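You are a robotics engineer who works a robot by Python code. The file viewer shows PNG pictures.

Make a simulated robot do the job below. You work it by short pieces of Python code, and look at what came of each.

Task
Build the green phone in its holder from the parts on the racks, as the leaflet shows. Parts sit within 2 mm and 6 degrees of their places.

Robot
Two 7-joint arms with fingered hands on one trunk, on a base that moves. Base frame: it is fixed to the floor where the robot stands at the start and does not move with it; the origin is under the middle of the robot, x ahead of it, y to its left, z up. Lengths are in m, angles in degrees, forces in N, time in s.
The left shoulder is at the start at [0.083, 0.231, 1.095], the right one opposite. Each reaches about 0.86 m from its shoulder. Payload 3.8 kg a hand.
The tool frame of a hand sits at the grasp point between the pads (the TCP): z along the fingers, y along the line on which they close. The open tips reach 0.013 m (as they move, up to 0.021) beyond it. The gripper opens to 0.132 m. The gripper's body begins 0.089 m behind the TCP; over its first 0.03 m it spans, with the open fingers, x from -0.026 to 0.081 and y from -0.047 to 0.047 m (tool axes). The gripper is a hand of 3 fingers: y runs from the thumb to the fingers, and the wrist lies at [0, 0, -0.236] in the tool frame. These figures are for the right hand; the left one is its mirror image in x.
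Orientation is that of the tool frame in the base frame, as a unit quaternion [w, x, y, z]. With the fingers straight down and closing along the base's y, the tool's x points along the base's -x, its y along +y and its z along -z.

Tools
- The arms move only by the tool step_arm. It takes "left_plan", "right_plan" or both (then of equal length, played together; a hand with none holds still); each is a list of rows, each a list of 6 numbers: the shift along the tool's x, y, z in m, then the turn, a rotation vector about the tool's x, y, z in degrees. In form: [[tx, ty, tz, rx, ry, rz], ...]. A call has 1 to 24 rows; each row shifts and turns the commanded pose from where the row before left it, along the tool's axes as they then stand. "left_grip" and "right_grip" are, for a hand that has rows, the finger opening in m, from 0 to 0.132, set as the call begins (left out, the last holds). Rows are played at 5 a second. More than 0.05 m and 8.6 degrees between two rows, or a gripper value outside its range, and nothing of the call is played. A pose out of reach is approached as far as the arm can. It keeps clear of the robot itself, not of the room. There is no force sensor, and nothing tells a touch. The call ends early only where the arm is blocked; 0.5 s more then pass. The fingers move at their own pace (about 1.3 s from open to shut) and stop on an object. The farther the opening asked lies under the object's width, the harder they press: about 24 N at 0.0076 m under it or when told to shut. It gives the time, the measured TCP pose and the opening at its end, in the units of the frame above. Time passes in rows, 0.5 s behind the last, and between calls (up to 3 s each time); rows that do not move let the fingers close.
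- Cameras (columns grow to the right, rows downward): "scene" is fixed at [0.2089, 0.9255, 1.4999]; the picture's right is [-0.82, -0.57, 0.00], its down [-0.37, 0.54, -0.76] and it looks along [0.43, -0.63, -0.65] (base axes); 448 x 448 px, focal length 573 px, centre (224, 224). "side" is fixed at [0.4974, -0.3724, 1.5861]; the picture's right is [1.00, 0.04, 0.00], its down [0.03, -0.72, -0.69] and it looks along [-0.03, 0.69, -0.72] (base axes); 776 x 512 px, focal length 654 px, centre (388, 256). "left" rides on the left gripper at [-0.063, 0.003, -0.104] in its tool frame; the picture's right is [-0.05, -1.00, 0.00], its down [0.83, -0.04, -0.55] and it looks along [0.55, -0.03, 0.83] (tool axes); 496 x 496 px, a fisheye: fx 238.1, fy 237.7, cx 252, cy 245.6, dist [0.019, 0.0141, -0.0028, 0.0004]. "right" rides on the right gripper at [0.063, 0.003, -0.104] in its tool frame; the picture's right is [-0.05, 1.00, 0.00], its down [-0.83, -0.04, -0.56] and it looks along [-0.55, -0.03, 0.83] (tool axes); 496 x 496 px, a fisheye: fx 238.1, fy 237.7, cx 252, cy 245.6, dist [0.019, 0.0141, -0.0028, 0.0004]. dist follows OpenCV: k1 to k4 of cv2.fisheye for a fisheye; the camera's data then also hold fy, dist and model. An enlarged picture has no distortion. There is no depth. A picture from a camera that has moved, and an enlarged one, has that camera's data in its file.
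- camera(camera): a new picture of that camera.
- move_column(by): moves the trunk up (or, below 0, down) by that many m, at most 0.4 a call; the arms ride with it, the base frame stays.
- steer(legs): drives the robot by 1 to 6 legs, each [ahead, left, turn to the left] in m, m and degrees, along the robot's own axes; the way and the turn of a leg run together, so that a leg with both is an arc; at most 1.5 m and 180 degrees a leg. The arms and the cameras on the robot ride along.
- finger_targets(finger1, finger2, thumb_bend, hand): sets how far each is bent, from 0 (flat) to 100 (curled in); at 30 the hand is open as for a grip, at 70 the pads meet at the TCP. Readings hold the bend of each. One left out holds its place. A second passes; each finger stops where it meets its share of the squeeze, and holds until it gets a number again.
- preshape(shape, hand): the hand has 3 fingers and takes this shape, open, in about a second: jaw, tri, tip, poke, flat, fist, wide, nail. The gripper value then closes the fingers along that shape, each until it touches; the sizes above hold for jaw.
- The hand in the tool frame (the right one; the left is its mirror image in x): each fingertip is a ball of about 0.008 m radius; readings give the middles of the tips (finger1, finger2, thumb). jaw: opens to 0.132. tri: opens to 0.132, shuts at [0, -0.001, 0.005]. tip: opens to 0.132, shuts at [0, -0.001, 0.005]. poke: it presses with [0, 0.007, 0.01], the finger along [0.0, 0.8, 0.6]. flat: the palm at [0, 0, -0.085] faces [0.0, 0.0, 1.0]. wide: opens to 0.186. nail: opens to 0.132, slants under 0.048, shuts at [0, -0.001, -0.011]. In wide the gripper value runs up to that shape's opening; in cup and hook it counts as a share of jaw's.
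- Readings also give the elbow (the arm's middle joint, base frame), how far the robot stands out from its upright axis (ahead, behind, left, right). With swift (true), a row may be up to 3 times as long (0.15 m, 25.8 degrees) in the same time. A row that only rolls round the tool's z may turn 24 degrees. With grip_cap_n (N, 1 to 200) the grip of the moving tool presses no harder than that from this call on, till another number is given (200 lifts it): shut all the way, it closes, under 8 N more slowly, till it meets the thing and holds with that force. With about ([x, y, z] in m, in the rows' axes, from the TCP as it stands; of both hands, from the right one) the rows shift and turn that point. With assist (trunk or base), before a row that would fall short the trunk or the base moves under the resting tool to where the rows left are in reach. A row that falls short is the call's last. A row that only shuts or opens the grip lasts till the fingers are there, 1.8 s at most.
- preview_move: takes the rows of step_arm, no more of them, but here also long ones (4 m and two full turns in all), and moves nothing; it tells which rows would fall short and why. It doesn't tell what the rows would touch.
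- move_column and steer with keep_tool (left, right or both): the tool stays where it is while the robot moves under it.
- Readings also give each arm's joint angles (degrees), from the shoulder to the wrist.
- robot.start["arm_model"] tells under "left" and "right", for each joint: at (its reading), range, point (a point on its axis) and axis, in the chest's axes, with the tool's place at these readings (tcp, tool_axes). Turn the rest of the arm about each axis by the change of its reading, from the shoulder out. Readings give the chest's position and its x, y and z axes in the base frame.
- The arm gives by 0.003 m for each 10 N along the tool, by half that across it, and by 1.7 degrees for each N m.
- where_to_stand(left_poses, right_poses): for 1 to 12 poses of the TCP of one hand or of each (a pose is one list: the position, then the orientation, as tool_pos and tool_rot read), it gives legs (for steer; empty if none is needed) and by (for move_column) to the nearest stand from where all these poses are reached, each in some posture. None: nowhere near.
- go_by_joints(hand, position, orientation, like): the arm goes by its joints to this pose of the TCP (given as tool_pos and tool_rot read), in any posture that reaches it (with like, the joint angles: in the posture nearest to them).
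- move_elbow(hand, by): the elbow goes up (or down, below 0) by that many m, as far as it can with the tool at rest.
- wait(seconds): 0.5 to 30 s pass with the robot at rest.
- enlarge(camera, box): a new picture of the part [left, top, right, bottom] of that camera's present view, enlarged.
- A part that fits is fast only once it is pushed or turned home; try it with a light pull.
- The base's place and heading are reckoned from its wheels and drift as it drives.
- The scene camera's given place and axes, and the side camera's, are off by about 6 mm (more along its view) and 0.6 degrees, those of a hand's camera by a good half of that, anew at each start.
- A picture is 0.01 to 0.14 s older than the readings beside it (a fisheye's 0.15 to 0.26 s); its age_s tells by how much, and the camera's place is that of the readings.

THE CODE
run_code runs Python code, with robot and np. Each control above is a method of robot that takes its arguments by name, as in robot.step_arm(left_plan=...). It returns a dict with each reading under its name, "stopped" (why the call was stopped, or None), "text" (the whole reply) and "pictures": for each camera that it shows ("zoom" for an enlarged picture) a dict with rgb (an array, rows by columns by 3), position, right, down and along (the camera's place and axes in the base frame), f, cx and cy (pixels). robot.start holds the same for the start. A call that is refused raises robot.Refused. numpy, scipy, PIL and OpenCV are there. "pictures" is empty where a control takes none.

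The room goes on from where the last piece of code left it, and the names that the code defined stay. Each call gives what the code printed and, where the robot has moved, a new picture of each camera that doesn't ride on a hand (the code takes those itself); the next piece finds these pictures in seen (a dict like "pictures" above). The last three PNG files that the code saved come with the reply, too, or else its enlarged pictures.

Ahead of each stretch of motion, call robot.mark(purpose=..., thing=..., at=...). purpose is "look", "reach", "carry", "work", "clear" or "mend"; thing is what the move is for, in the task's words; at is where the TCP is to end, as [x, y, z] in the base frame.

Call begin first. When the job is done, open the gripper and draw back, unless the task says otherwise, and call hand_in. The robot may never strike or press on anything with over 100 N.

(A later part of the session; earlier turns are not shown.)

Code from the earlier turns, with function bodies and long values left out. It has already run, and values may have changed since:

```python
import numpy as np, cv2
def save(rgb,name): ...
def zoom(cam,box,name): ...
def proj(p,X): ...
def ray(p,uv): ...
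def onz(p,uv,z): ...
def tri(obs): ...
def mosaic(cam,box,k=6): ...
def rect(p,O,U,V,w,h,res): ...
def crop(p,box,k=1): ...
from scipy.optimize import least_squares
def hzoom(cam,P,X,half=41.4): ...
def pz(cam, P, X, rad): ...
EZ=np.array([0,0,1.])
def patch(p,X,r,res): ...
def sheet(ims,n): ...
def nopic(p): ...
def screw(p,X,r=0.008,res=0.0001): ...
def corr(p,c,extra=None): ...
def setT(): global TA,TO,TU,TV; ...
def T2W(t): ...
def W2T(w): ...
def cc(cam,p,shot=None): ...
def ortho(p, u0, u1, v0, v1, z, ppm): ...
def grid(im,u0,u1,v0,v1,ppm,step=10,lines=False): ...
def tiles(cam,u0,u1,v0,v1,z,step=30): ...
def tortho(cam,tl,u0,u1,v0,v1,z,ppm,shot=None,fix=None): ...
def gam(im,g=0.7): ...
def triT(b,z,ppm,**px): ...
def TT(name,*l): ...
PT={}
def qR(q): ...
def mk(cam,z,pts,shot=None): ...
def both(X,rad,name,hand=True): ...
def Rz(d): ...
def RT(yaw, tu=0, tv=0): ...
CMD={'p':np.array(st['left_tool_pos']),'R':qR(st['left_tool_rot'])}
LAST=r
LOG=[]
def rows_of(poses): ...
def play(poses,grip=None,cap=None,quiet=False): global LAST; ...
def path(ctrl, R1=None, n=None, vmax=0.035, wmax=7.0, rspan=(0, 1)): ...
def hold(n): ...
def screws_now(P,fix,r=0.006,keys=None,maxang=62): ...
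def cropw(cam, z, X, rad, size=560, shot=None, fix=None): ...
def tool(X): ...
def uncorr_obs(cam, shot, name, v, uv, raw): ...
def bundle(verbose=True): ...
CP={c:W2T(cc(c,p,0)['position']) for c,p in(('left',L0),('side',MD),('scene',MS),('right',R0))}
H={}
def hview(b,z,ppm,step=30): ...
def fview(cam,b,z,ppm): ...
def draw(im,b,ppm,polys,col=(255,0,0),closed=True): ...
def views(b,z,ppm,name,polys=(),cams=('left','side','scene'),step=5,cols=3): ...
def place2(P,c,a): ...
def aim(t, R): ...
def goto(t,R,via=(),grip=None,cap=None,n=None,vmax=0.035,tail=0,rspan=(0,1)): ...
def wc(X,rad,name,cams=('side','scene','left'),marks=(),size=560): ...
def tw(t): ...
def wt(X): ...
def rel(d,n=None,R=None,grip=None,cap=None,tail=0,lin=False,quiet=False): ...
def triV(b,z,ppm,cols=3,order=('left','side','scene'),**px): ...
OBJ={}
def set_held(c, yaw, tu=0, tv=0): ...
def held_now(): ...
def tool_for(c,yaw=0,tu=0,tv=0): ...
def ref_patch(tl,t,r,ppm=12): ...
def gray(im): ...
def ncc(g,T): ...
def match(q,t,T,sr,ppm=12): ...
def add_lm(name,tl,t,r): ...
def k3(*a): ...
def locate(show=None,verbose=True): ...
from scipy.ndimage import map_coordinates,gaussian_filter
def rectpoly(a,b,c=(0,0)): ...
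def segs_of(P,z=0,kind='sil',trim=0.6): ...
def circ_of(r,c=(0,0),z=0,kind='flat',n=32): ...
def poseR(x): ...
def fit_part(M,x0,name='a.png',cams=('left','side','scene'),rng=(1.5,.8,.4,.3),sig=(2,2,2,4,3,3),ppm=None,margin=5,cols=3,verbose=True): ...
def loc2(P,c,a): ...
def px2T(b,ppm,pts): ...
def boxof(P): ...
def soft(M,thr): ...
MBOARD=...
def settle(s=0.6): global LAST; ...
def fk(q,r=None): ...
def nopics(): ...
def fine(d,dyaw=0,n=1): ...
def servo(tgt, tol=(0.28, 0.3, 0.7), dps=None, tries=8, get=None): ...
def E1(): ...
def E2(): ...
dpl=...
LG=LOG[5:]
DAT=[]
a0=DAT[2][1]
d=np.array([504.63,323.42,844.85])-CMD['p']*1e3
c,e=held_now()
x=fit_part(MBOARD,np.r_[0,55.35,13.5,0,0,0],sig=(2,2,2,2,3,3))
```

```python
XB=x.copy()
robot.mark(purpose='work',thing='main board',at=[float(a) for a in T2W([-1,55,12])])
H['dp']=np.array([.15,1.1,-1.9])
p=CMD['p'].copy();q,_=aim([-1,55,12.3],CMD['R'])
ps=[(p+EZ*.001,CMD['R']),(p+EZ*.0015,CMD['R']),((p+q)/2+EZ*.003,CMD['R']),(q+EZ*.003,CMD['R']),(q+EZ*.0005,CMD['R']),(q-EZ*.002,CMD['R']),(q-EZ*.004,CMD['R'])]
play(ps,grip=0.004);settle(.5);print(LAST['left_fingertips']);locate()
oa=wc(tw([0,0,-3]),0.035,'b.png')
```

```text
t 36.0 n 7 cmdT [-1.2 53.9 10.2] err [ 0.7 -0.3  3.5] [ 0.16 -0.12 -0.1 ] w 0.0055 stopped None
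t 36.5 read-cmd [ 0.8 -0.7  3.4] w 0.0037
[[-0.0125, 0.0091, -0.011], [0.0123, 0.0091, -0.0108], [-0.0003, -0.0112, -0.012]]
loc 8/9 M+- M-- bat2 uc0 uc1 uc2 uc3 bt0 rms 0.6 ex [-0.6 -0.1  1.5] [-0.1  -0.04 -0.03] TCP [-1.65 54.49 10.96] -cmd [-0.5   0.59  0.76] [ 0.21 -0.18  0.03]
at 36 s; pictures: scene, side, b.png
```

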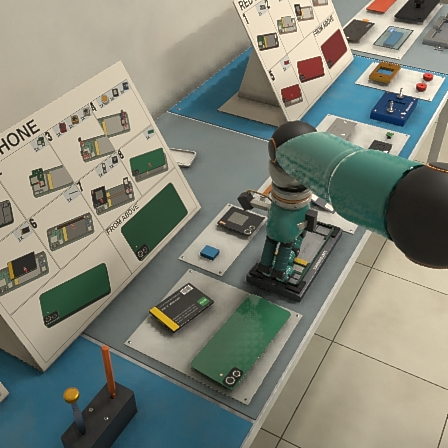

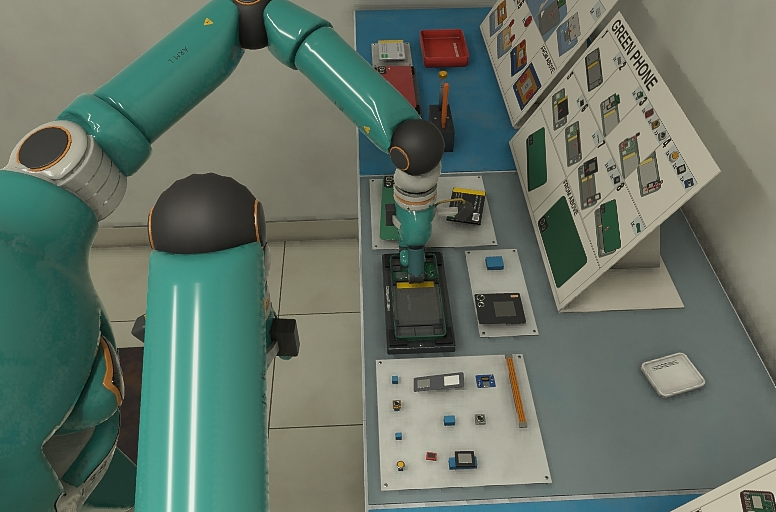

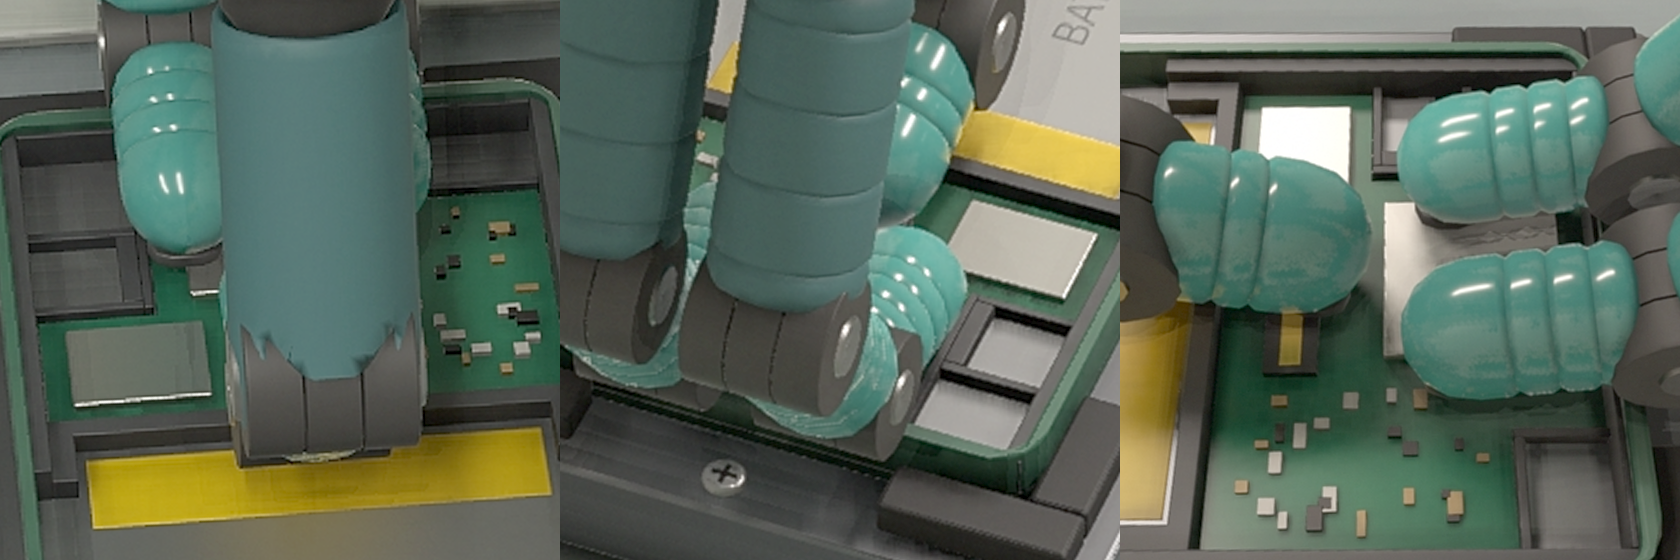

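```python
for k in('txt0','txt1'):pass
def rectfit(P):
    P=np.asarray(P)[:,:2];c=P.mean(0);es=np.roll(P,-1,0)-P;ang=np.degrees(np.arctan2(es[:,1],es[:,0]));a=(ang+45)%90-45;L=np.linalg.norm(es,axis=1);a=np.sum(a*L)/L.sum()
    d=np.abs(loc2(P,c,a)).mean(0)*2;return c,a,d
for k in('red','silver','blue','spk'):print(k,rectfit(PT[k]))
cr,ar,dr_=rectfit(PT['red'])
BETA=32.
Rg=RT(ar+BETA)
def tcp_for(c,R,off): return np.asarray(c,float)-np.stack([TU,TV,EZ])@(R@np.asarray(off,float))
t=tcp_for([cr[0],cr[1],45],Rg,[-6,-0.3,0]);print(t)
robot.mark(purpose='reach',thing='red earpiece',at=[float(a) for a in T2W([t[0],t[1],12])])
H['dp']=np.array([.15,1.1,-1.9]);H['dr']=np.array([0,-.1,0.]);OBJ.clear()
now=W2T(CMD['p'])+H['dp']
p,Rc=aim(t,Rg);ps=path([T2W(now+[0,0,70]),T2W(t+[0,30,25]),p],Rc,vmax=0.04,rspan=(.15,1));print(robot.preview_move(left_plan=rows_of(ps))['text'])
play(ps);LAST=robot.preshape(shape='tip',hand='left');print(LAST['left_fingertips'],LAST['left_joint angles']);locate()
x=fit_part(MBOARD,XB,cams=('side','scene'),sig=(1,1,1,1,1,1))
```

```text
red (array([  -0.6927, -253.3437]), np.float64(-8.659194029692939), array([12.3321,  8.8853]))
silver (array([  67.7133, -205.0411]), np.float64(-1.5047573681440387), array([12.7872, 12.453 ]))
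blue (array([  83.9396, -145.9443]), np.float64(0.9061845490286224), array([25.3638, 20.0117]))
spk (array([  39.2899, -263.9062]), np.float64(-1.9031468874621715), array([16.3063, 12.2051]))
[  -6.3206 -255.4454   45.    ]
every row is in reach
left fingertips at the last pose, as now bent (base frame): [[0.535, 0.026, 0.885], [0.514, 0.015, 0.885], [0.534, 0.003, 0.886]]
t 39.5 n 13 cmdT [  -6.5 -256.5   46.9] err [ 0.4  0.2 -0.2] [0.09 0.04 0.23] w 0.0039 stopped None
[[-0.0119, 0.0718, 0.006], [0.012, 0.0712, 0.006], [-0.0005, -0.0728, 0.005]] [131.1, 40.1, -100.2, 85.9, -69.2, 72.9, 6.3]
loc 4/4 S+- S-- S-+ H- rms 0.3 ex [0.8 0.1 2.1] [ 0.03 -0.07  0.1 ] TCP [  -7.24 -257.36   44.6 ] -cmd [-0.77 -0.81 -2.3 ] [ 0.02 -0.09  0.15]
fit [-0.13 56.49 13.9  -0.02 -0.44  0.07] ['side 12/18', 'scene 118/122']
at 40 s; pictures: scene, side, a.png
```

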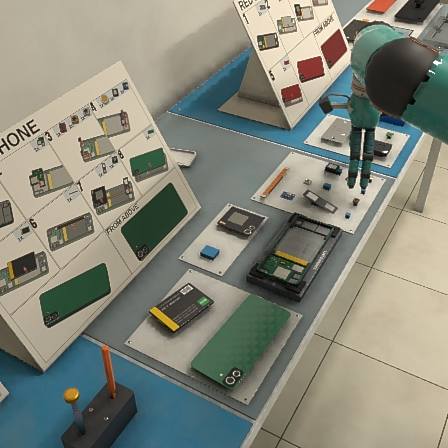

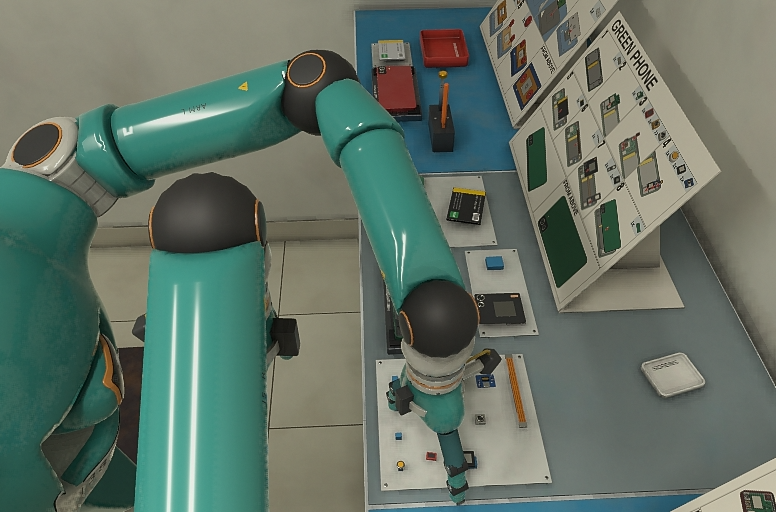

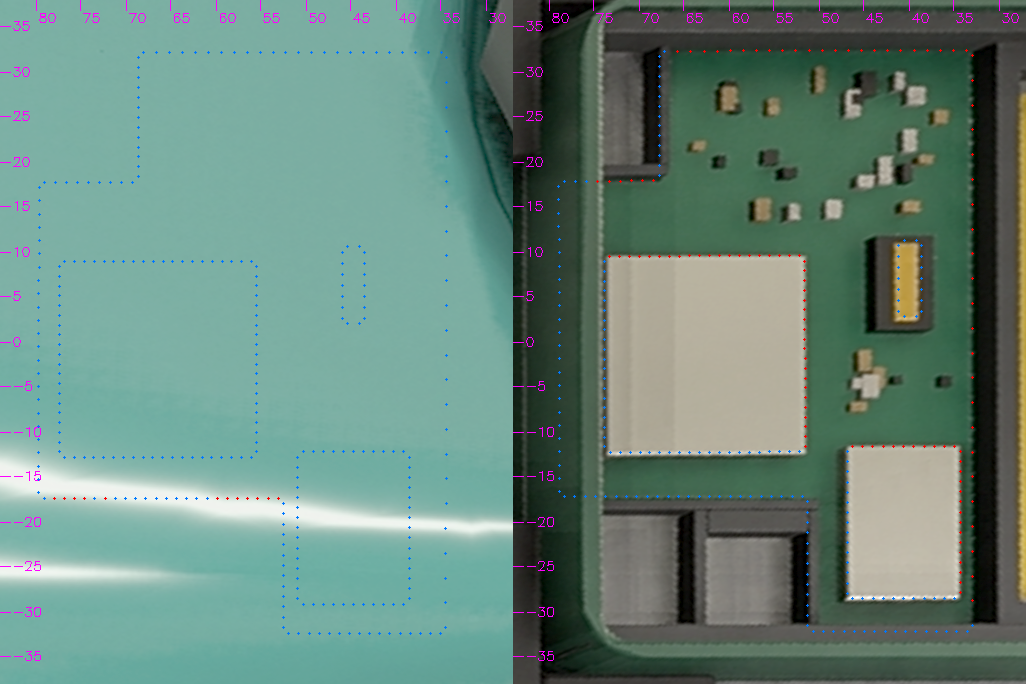

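```python
t=tcp_for([cr[0],cr[1],12.2],Rg,[-6,-0.5,0])
p,Rc=aim(t,Rg);p0_=CMD['p'].copy()
ps=[(p0_+(p-p0_)*s,Rc) for s in(.03,.1,.2,.33,.48,.64,.78,.9,.97,1)]
play(ps,grip=0.012);settle(.6);print(LAST['left_fingertips']);locate();print('want',t)
RED=rectpoly(12.33,8.89);MRED=np.vstack([segs_of(RED,trim=.8),segs_of(rectpoly(9.2,6.0),0,'flat')])
oa=wc(T2W([cr[0],cr[1],3]),0.024,'b.png',marks=[tw([-12,14,5]),tw([0,-15,4]),tw([12,14,5])])
ims=views((-12,12,-265,-241),2.37,22,'a.png',[place2(RED,cr,ar)],cams=('left',))
```

```text
t 42.9 n 10 cmdT [  -5.6 -254.5   14.5] err [ 2.7 -0.2  0.8] [-0.14  0.11  0.27] w 0.0145 stopped None
t 43.5 read-cmd [ 2.6 -0.2  1. ] w 0.0119
[[-0.0124, 0.0135, 0.005], [0.0122, 0.0132, 0.0041], [-0.0003, -0.0141, 0.0045]]
loc 3/3 S+- S-- S-+ rms 0.1 ex [1.1 0.8 2.2] [-0.05 -0.01  0.14] TCP [  -4.68 -255.44   12.87] -cmd [ 0.95 -0.99 -1.64] [ 0.06 -0.12  0.29]
want [  -6.3998 -255.2618   12.2   ]
at 43 s; pictures: scene, side, b.png, a.png
```

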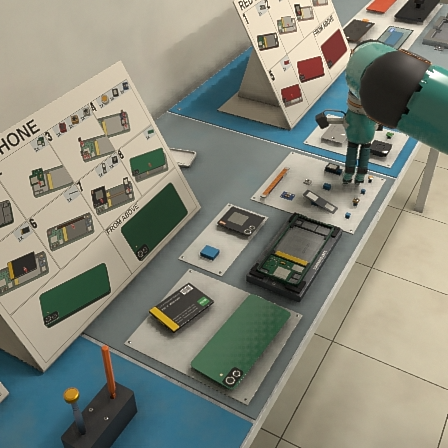

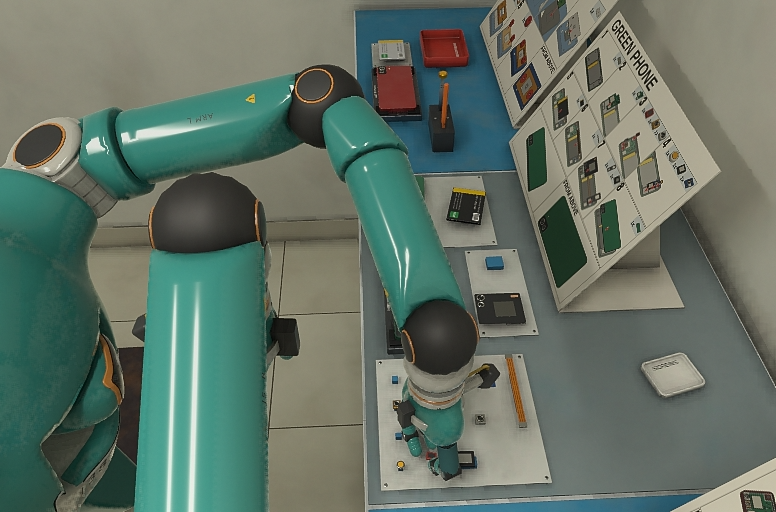

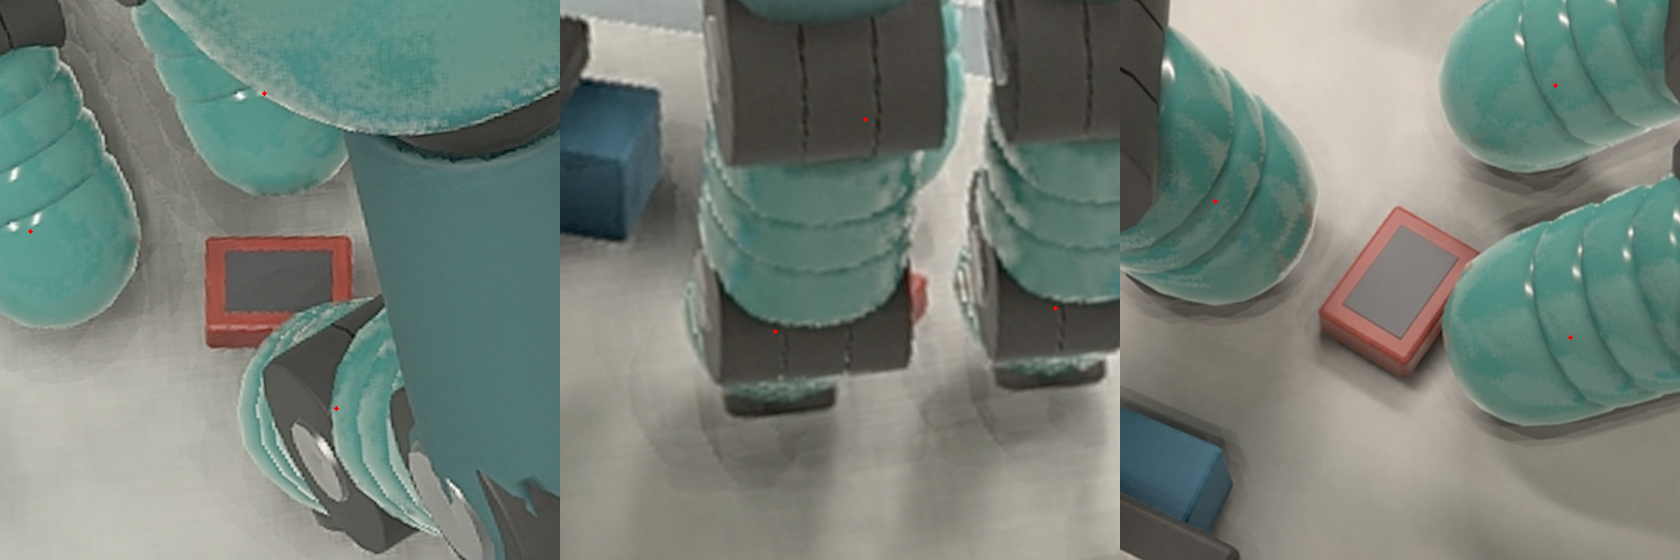

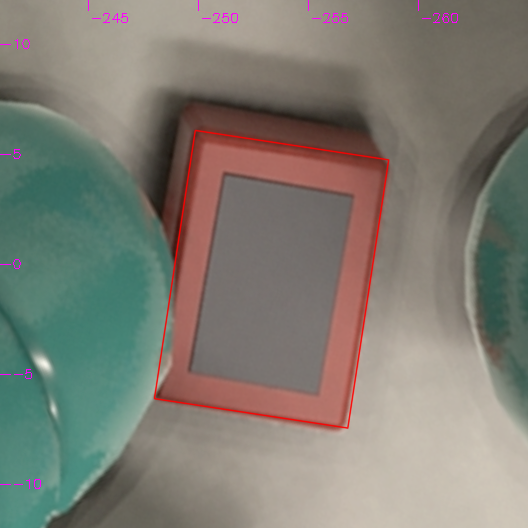

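```python
def teal(im):
    h=cv2.cvtColor(im,cv2.COLOR_RGB2HSV);return ((h[...,0]>65)&(h[...,0]<100)&(h[...,1]>60)).astype(np.uint8)
def arc(v,c,a0,a1,r0=60,r1=125):
    m=cv2.GaussianBlur(teal(v['rgb']).astype(np.float32),(0,0),1);out=[]
    for a in np.radians(np.linspace(a0,a1,15)):
        rr=np.arange(r0,r1,.5);s=map_coordinates(m,[c[1]+rr*np.sin(a),c[0]+rr*np.cos(a)],order=1);k=np.where(s<.5)[0]
        if len(k) and k[0]>0:out.append((c[0]+rr[k[0]]*np.cos(a)+.5,c[1]+rr[k[0]]*np.sin(a)+.5))
    return out
def sphere(obs,x0):
    rs=[(v['position'],ray(v,uv)) for v,pts in obs for uv in pts]
    f=lambda x:[np.linalg.norm(np.cross(tw(x[:3])-C,d))*1e3-x[3] for C,d in rs]
    o=least_squares(f,x0,loss='soft_l1',f_scale=.15);return o.x.round(2),np.std(o.fun).round(2)
print('f1',sphere([(oa['left'],arc(oa['left'],(417,331),75,245)),(oa['side'],arc(oa['side'],(268,103),45,160))],[-12,13,5,8]))
print('f2',sphere([(oa['left'],arc(oa['left'],(404,87),75,245)),(oa['side'],arc(oa['side'],(46,235),-20,115))],[12,13,5,8]))
print('th',sphere([(oa['left'],arc(oa['left'],(94,201),-50,120)),(oa['side'],arc(oa['side'],(345,420),150,215))],[0,-14,4,9]))
print(wt(T2W([cr[0],cr[1],2.37])))
```

```text
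f1 (array([-11.75,  11.76,   3.73,   7.53]), np.float64(0.15))
f2 (array([11.53, 11.63,  3.08,  7.31]), np.float64(0.16))
th (array([ -59.16,    0.16, -103.62,    0.  ]), np.float64(0.0))
[-4.5  0.3 10.5]
at 43 s; pictures: none, as the robot has not moved
```

```python
fine([-1.6,0.35,-1.9],n=2);print(LAST['left_fingertips'],wt(T2W([cr[0],cr[1],2.37])))
oa=wc(T2W([cr[0],cr[1],3]),0.024,'b.png')
```

```text
t 44.9 read-cmd [1.8 1.1 2.3] w 0.0125
ask [-1.6   0.35 -1.9   0.    0.    0.  ] got [-2.34  0.56 -0.59 -0.08 -0.1   0.02] n 3 dp [ 0.21 -0.78 -0.32] ex [ 1.8 -0.   1.7]
[[-0.0124, 0.0135, 0.005], [0.0122, 0.0132, 0.0041], [-0.0003, -0.0141, 0.0045]] [-6.4 -1.1  9.9]
at 45 s; pictures: scene, side, b.png
```

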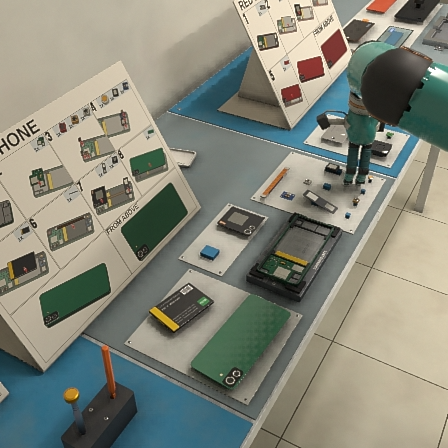

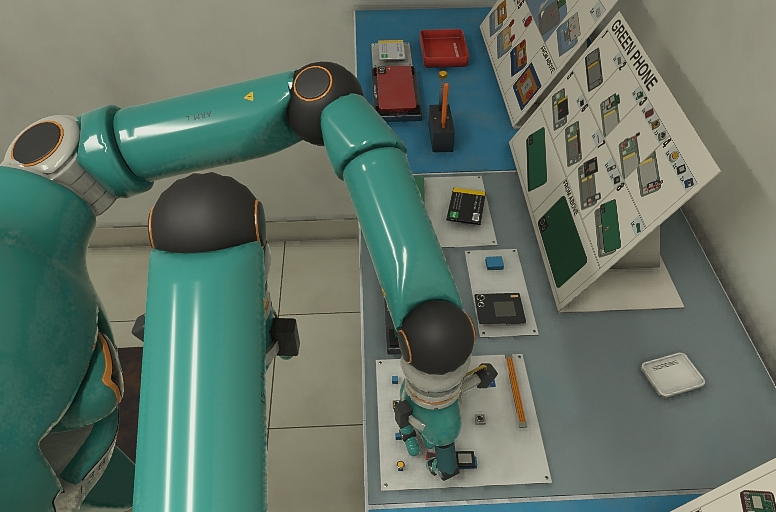

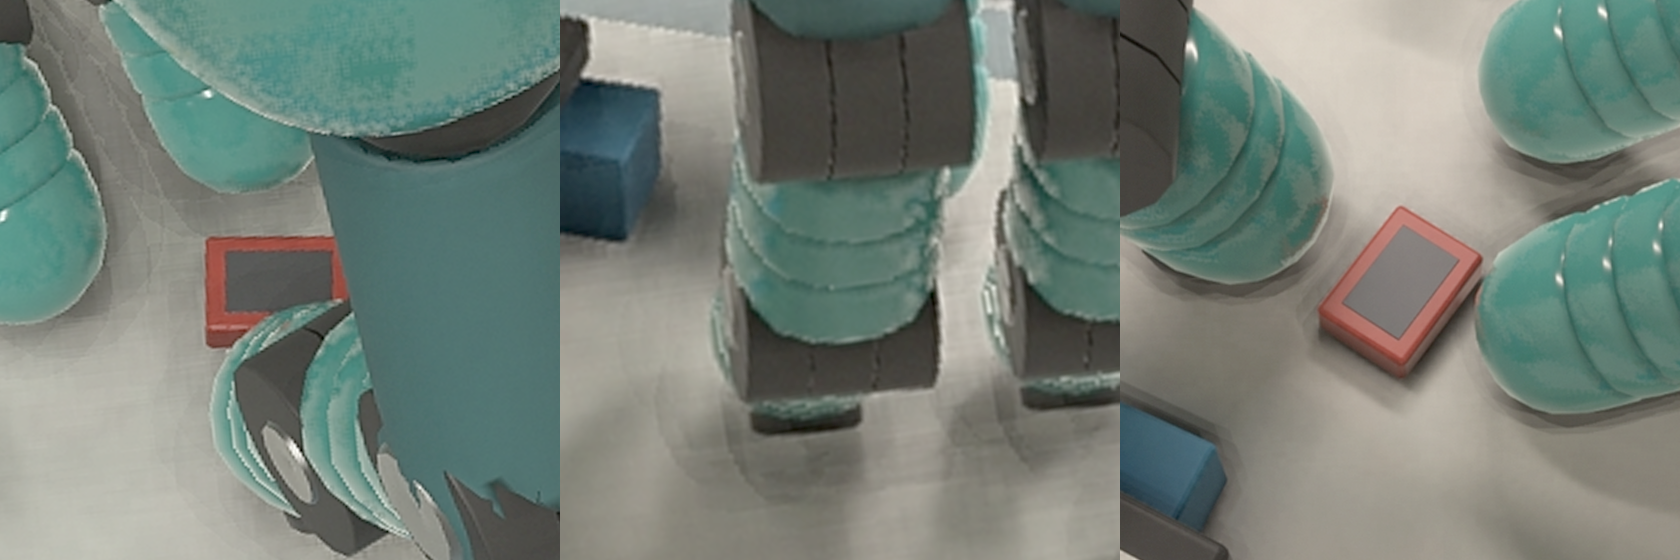

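```python
r=play(hold(1),grip=0.0,cap=5);settle(.5);print(LAST['left_fingertips'],LAST['left_bend']);locate()
MRED=np.vstack([segs_of(RED,trim=.8),segs_of(rectpoly(9.1,5.95),0,'flat')])
x=fit_part(MRED,np.r_[cr,2.37,ar,0,0],cams=('left',),sig=(2,2,.1,8,1,1),margin=8)
oa=wc(T2W([cr[0],cr[1],3]),0.024,'b.png')
```

```text
t 45.6 n 1 cmdT [  -7.2 -254.1   12.6] err [1.6 0.8 2.4] [-0.12 -0.    0.27] w 0.0 stopped None
t 46.1 read-cmd [ 0.7 -0.1  1.8] w 0.0
[[-0.0118, 0.0071, 0.0054], [0.0126, 0.0057, 0.0033], [0.0002, -0.0064, 0.0033]] [71.0, 72.0, 71.0]
loc 3/3 S+- S-- S-+ rms 0.2 ex [1.4 0.1 1.6] [ 0.07 -0.04  0.1 ] TCP [  -7.34 -254.84   11.67] -cmd [-0.1  -0.73 -0.93] [ 0.02 -0.16  0.31]
fit [  -0.69 -253.27    2.38  -19.91   -0.08   -0.26] ['left 14/22']
at 46 s; pictures: scene, side, a.png, b.png
```

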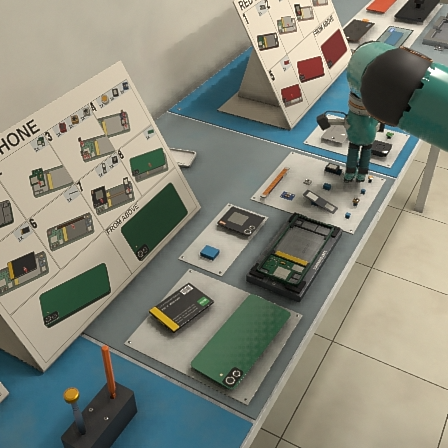

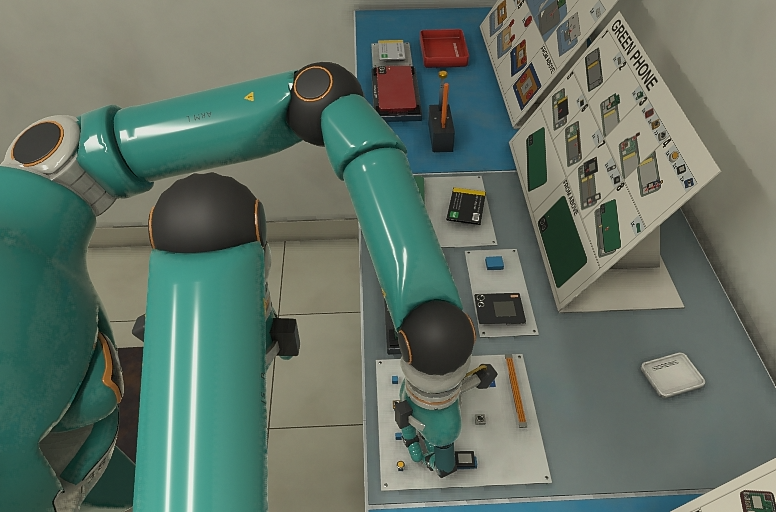

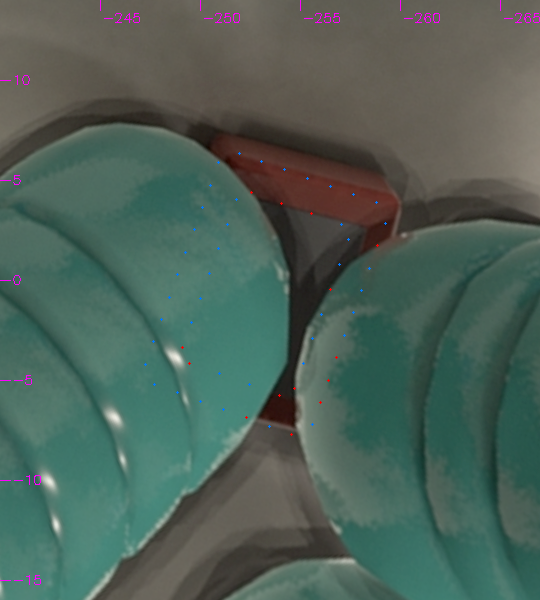

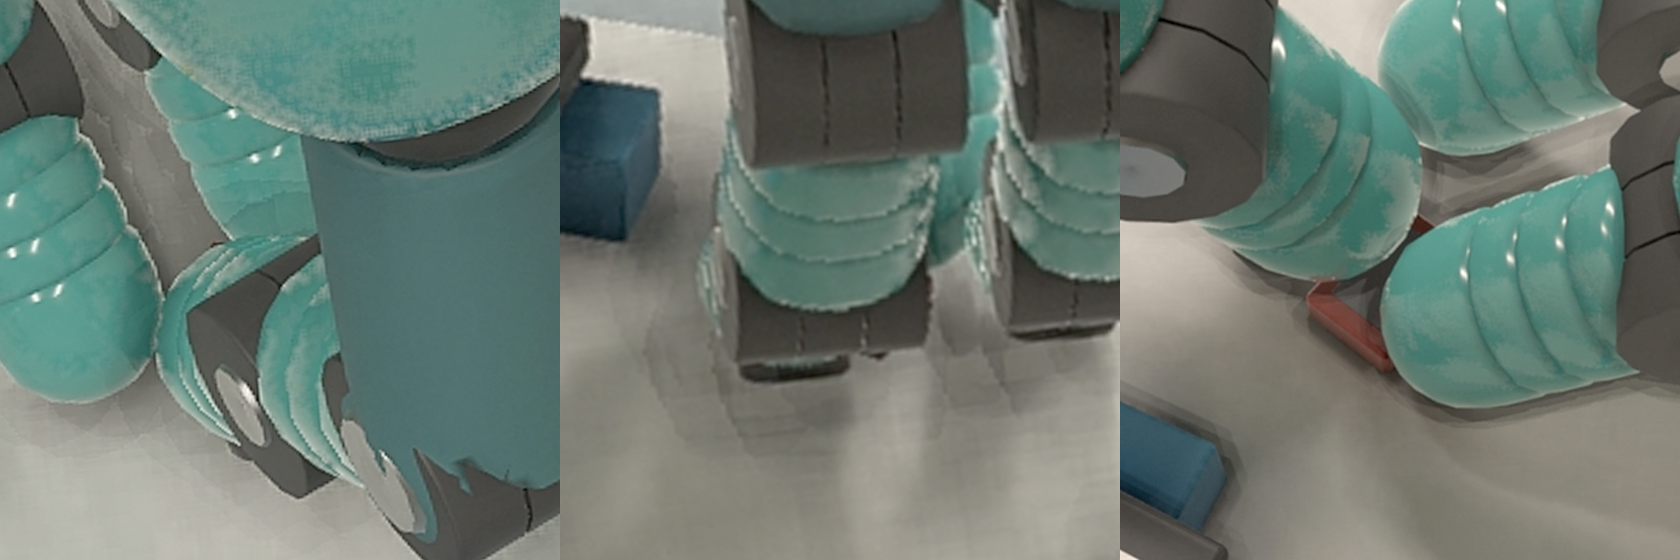

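```python
robot.mark(purpose='carry',thing='red earpiece',at=[float(a) for a in T2W([20,71,33])])
def handimg(t,rad=0.014):
    z=pz('left',H['Pc'],tw(t),rad*1.25);return cropw('left',z,tw(t),rad,560,fix=H['fix'])
h0=handimg([-6,0,10])
p=CMD['p'];play([(p+EZ*h*1e-3,CMD['R']) for h in(1.5,3.5,6,8)]);settle(.5);print(LAST['left_fingertips']);locate()
h1=handimg([-6,0,10]);save(gam(np.hstack([h0['rgb'],h1['rgb']]),.6),'a.png')
oa=wc(tw([-6,0,12]),0.024,'b.png')
```

```text
t 47.3 n 4 cmdT [  -7.2 -254.1   20.6] err [ 1.3 -0.4 -0.4] [-0.14  0.11  0.27] w 0.0 stopped None
t 47.8 read-cmd [ 1.3 -0.4 -0.3] w 0.0
[[-0.012, 0.0053, 0.0051], [0.012, 0.0045, 0.0039], [-0.0005, -0.0061, 0.0033]]
loc 4/4 S+- S-- S-+ H- rms 0.4 ex [-0.2 -0.2  3.7] [ 0.03 -0.08  0.08] TCP [  -6.73 -255.27   18.9 ] -cmd [ 0.51 -1.17 -1.71] [ 0.05 -0.1   0.3 ]
at 48 s; pictures: scene, side, a.png, b.png
```

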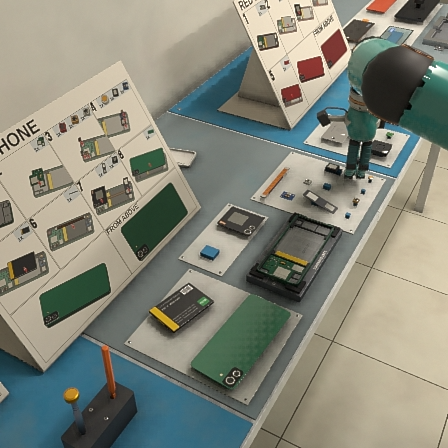

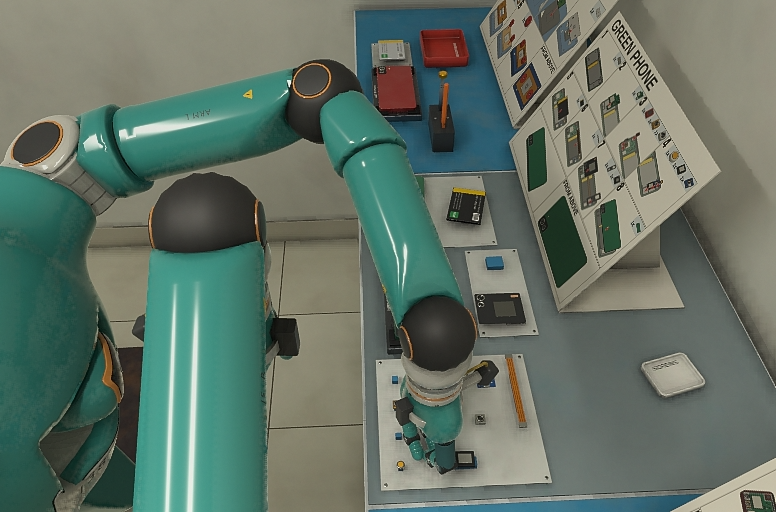

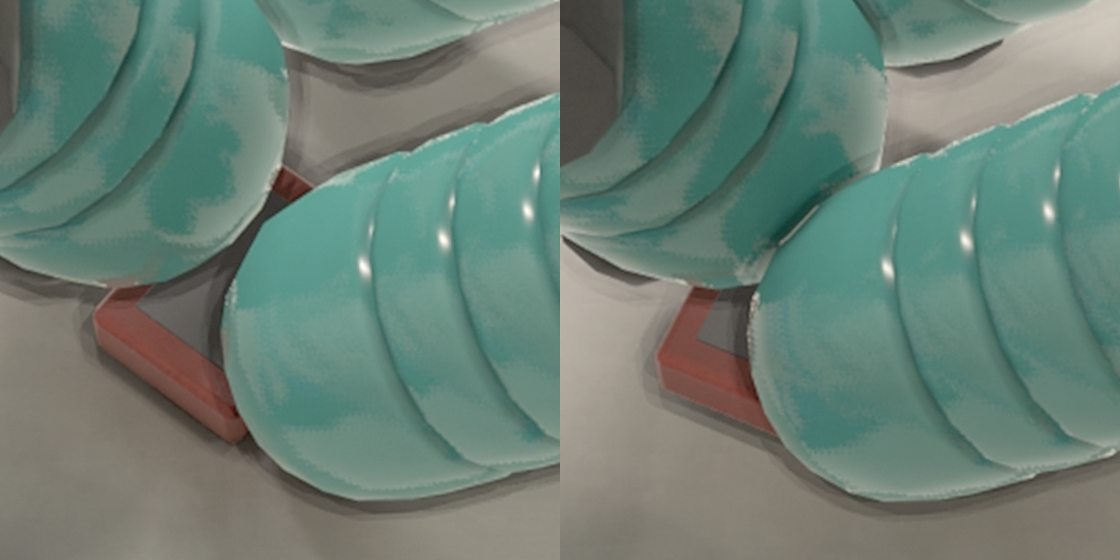

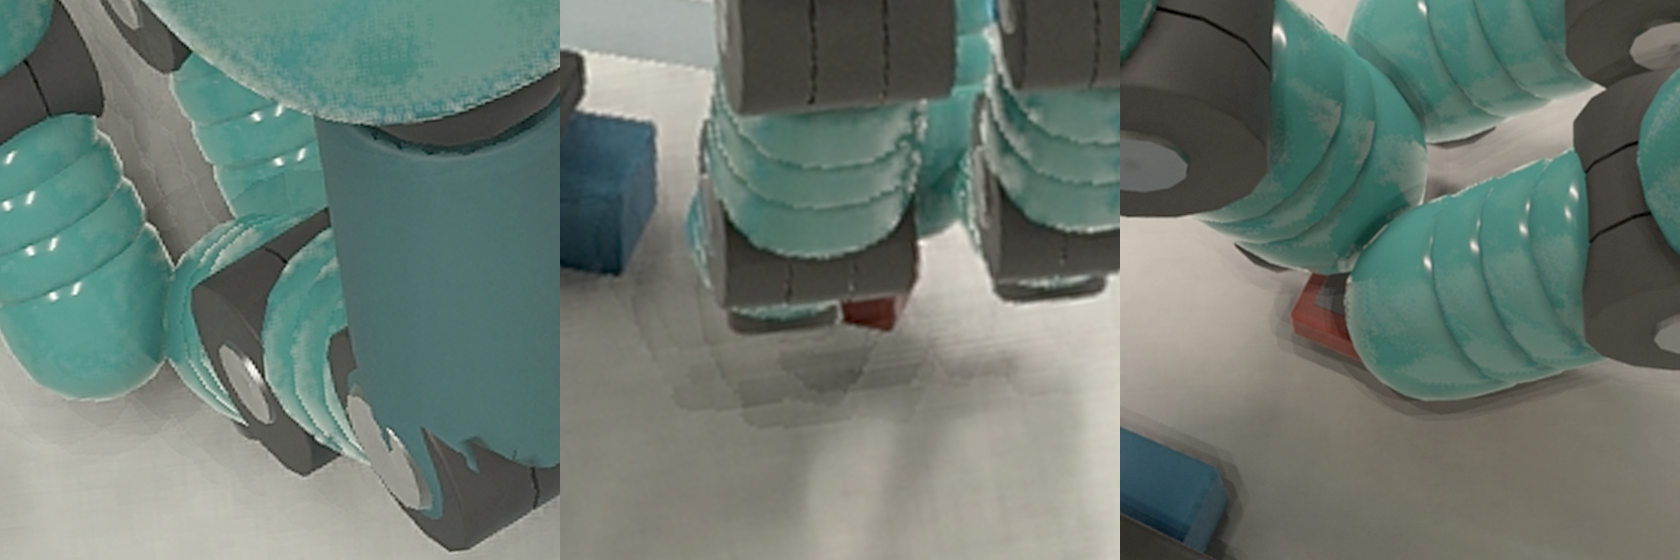

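```python
oa=wc(tw([-6,0,12]),0.011,'b.png',cams=('scene','left'),size=770)
c=W2T(tw([-6,0,10]));print(c);b=(np.round(c[0])-12,np.round(c[0])+12,np.round(c[1])-12,np.round(c[1])+12)
ims=views(b,9.0,28,'a.png',cams=('left','scene'),step=2);print(b,CP)
```

```text
[  -1.2218 -252.8763    8.8977]
(np.float64(-13.0), np.float64(11.0), np.float64(-265.0), np.float64(-241.0)) {'left': array([  47.4521, -231.6108,  122.5415]), 'side': array([ -70.5631, -637.8274,  765.1692]), 'scene': array([-251.3886,  680.4665,  679.7049]), 'right': array([-235.3755, -310.4092,  338.2846])}
at 48 s; pictures: b.png, a.png
```

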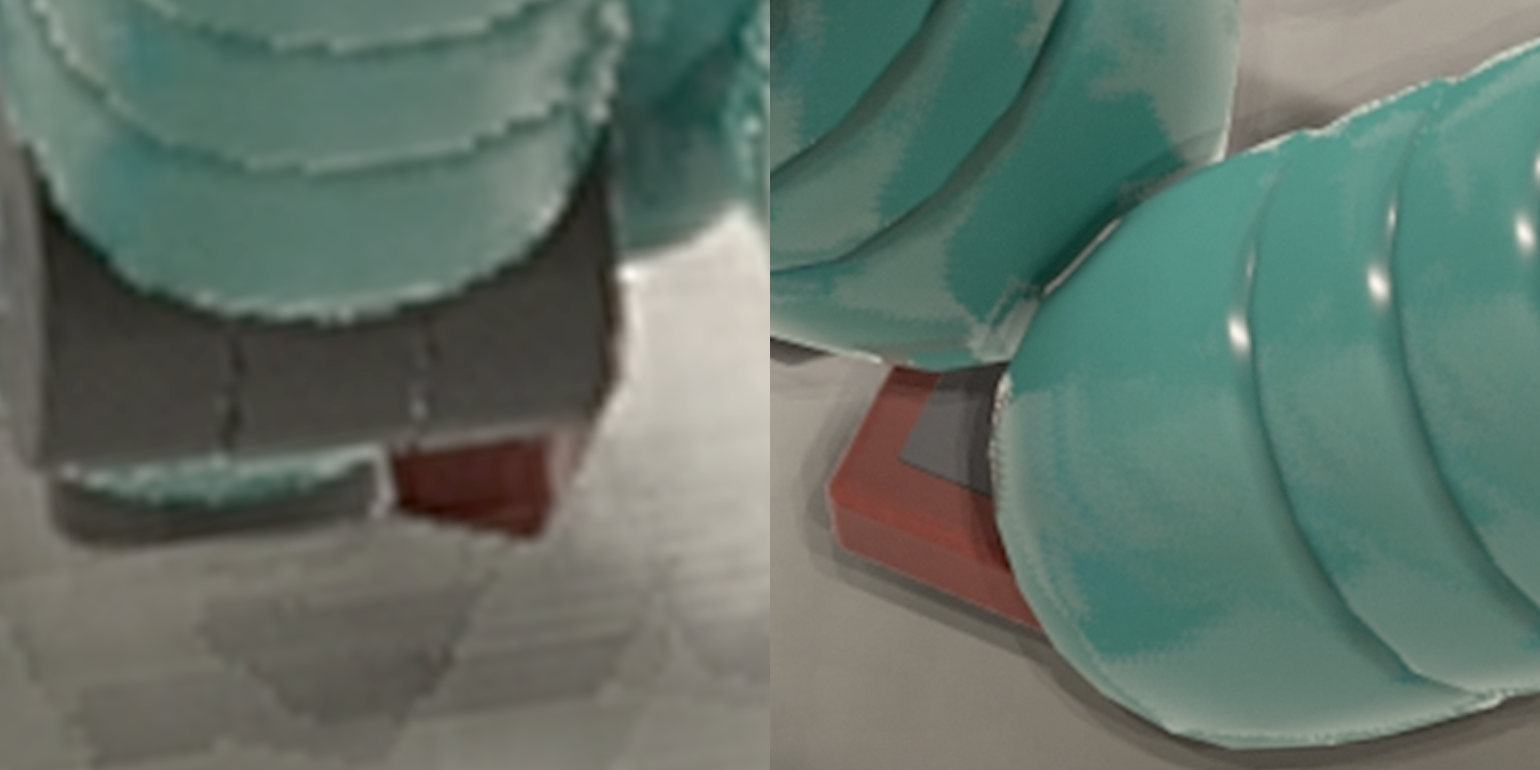

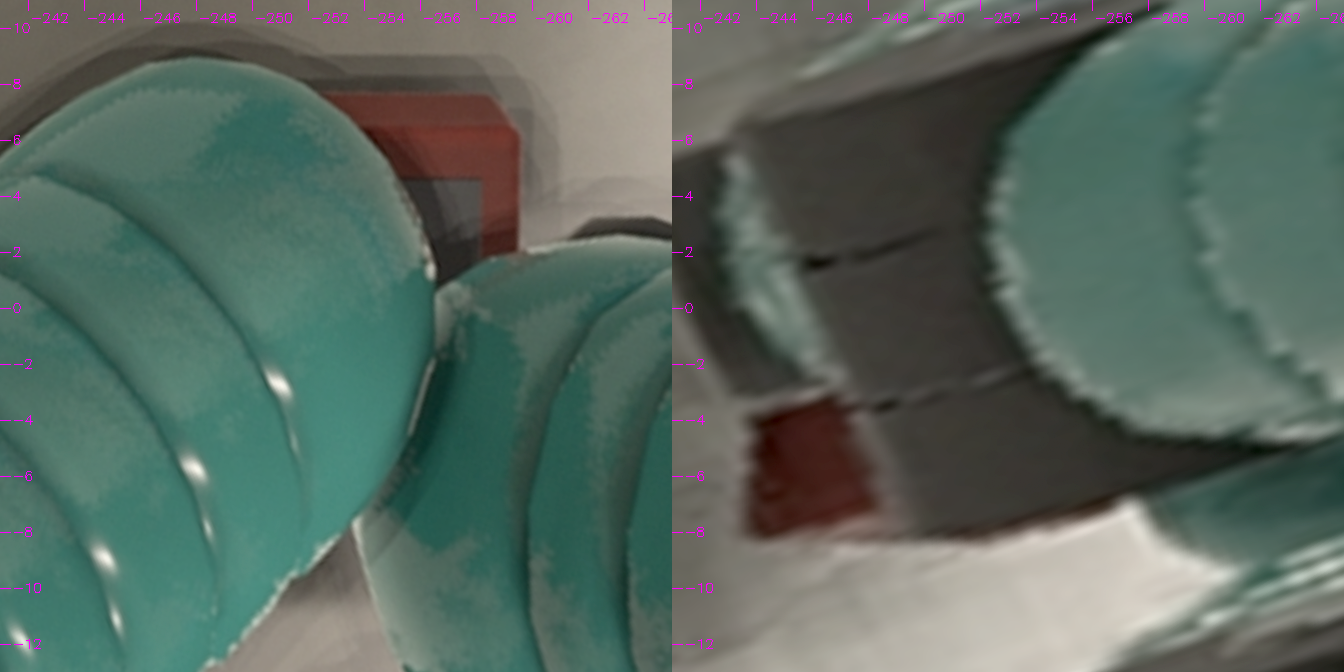

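```python
MRED=np.vstack([segs_of(RED,trim=.8),segs_of(rectpoly(9.1,5.95),0,'flat')])
set_held([-0.2,-255.5,7.6],0.0)
PK={'red':(25.98,73.72)}
t,R=tool_for([*PK['red'],26.5]);now=W2T(H['p']);H['dp']=np.array([.15,1.1,-1.9])
p,Rc=aim(t,R);ps=path([CMD['p']+[0,0,.06],p+[0,0,.045],p],Rc,vmax=0.03);play(ps);settle(.6);print(LAST['left_fingertips']);locate();c,e=held_now();print(c,e)
b=(14,38,62,86);ims=views(b,c[2],22,'a.png',[place2(RED,c,e[0])],step=2)
oa=wc(T2W(c),0.02,'b.png')
```

```text
held at [-5.89 -2.81 11.3 ]
t 51.6 n 18 cmdT [19.3 72.8 39.7] err [ 0.4 -0.1  1. ] [-0.14  0.11  0.27] w 0.0 stopped None
t 52.2 read-cmd [ 0.6 -0.4  1.3] w 0.0
[[-0.012, 0.0053, 0.0051], [0.012, 0.0045, 0.0039], [-0.0005, -0.0061, 0.0033]]
loc 8/9 M+- uc0 uc1 uc2 uc3 bt0 bt1 lc0 rms 0.5 ex [-1.1 -0.3  1.9] [-0.02 -0.04  0.06] TCP [18.39 72.73 38.64] -cmd [-0.91 -0.12 -1.06] [ 0.06 -0.08  0.3 ]
[24.9122 72.5013 27.3424] [-0.0007  0.0089  0.022 ]
at 52 s; pictures: scene, side, a.png, b.png
```

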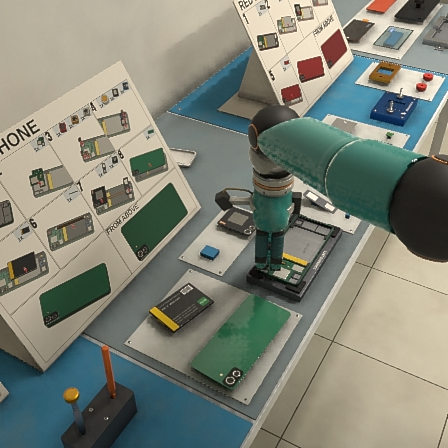

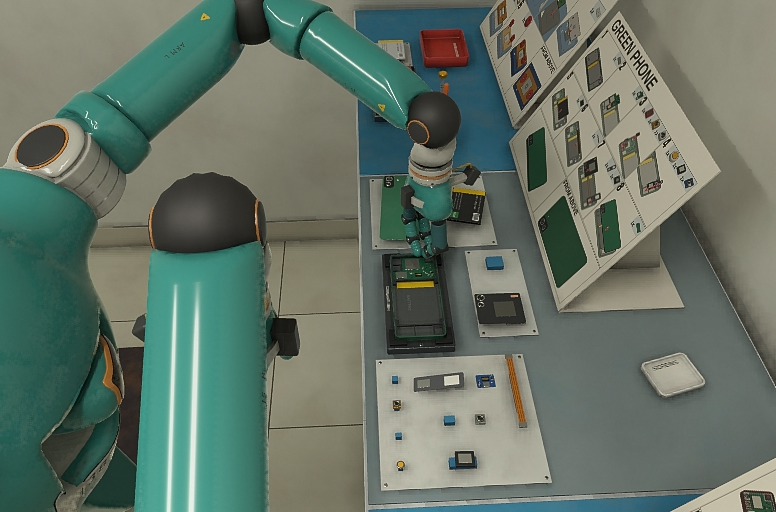

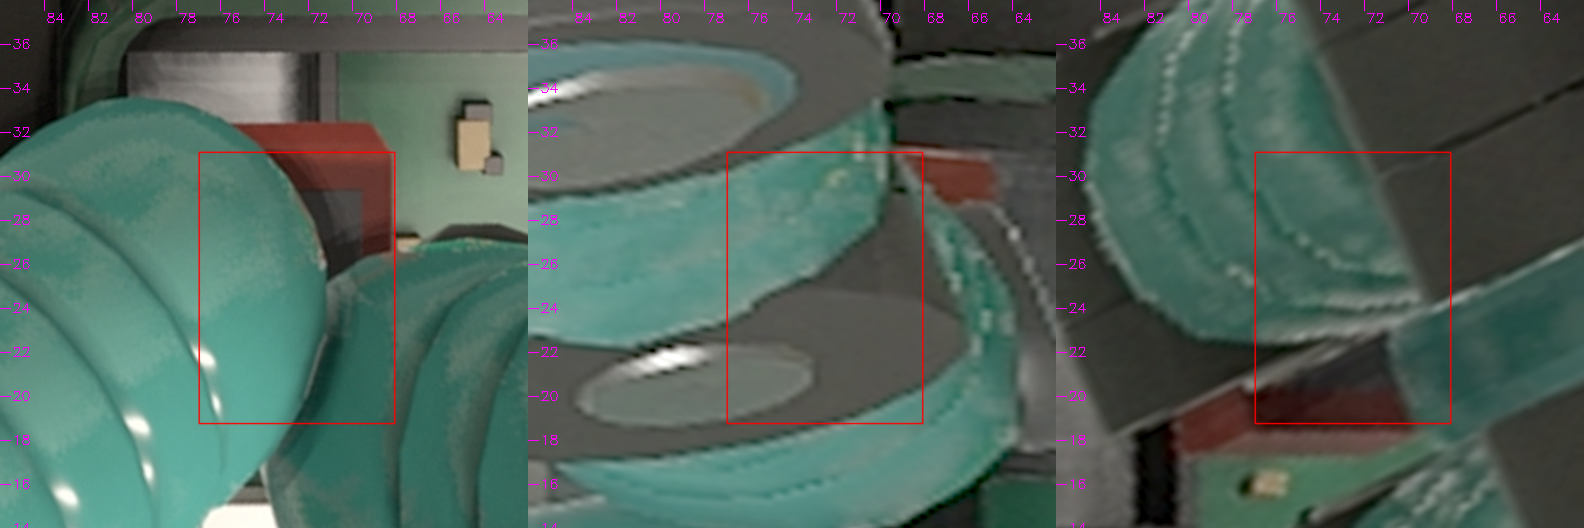

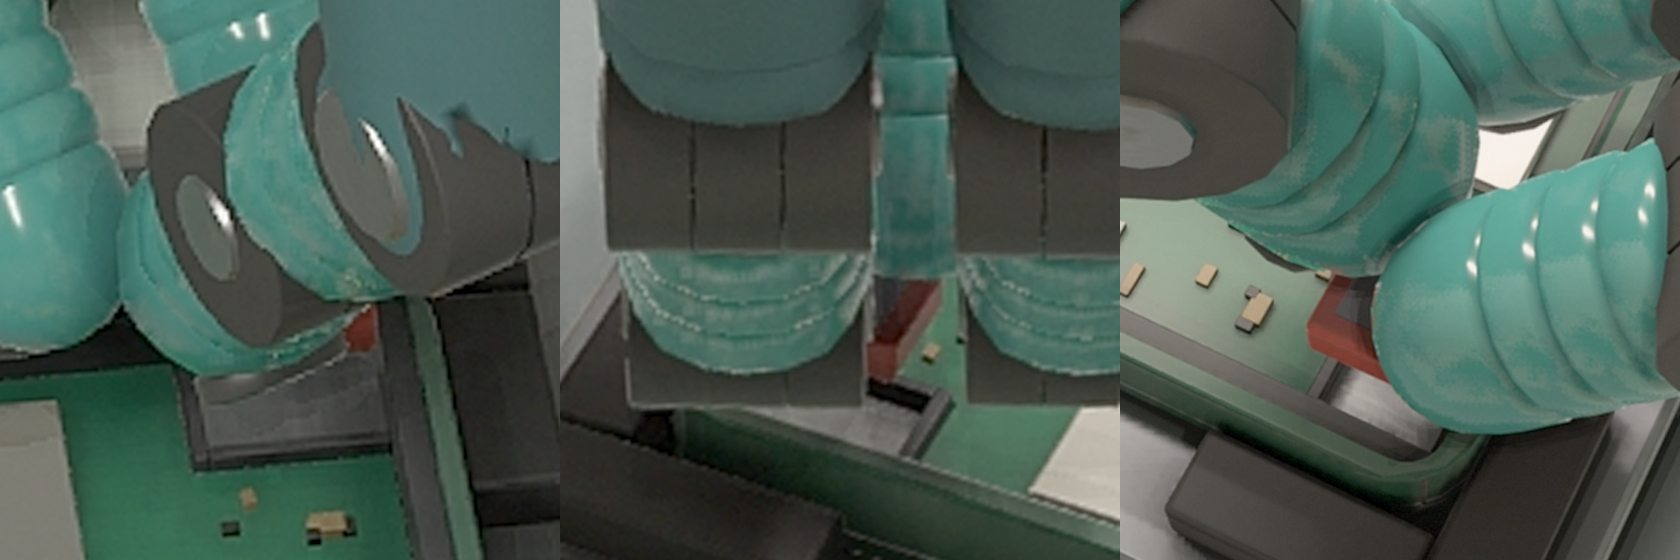

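```python
fine([0.6,0.45,-4.8],n=3);nopics()
```

```text
t 53.8 read-cmd [ 0.1  0.1 -0.9] w 0.0
ask [ 0.6   0.45 -4.8   0.    0.    0.  ] got [ 0.37  1.23 -5.6  -0.05  0.04 -0.01] n 7 dp [-1.14  0.66 -1.86] ex [-1.2  0.2  2.1]
   held [25.28 73.72 21.74] [-0.01 -0.04  0.07]
at 54 s; pictures: scene, side, dot.png
```

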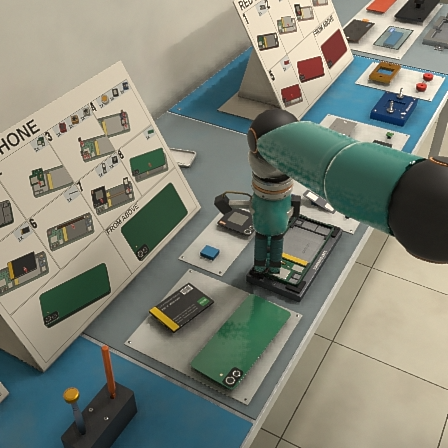

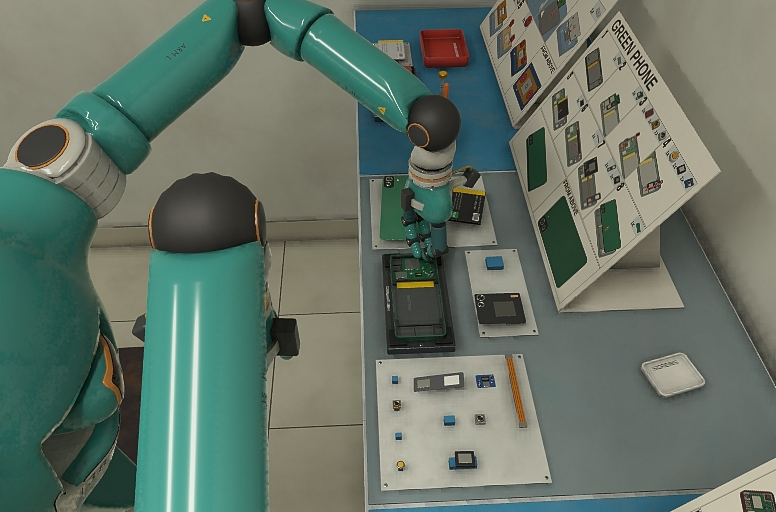

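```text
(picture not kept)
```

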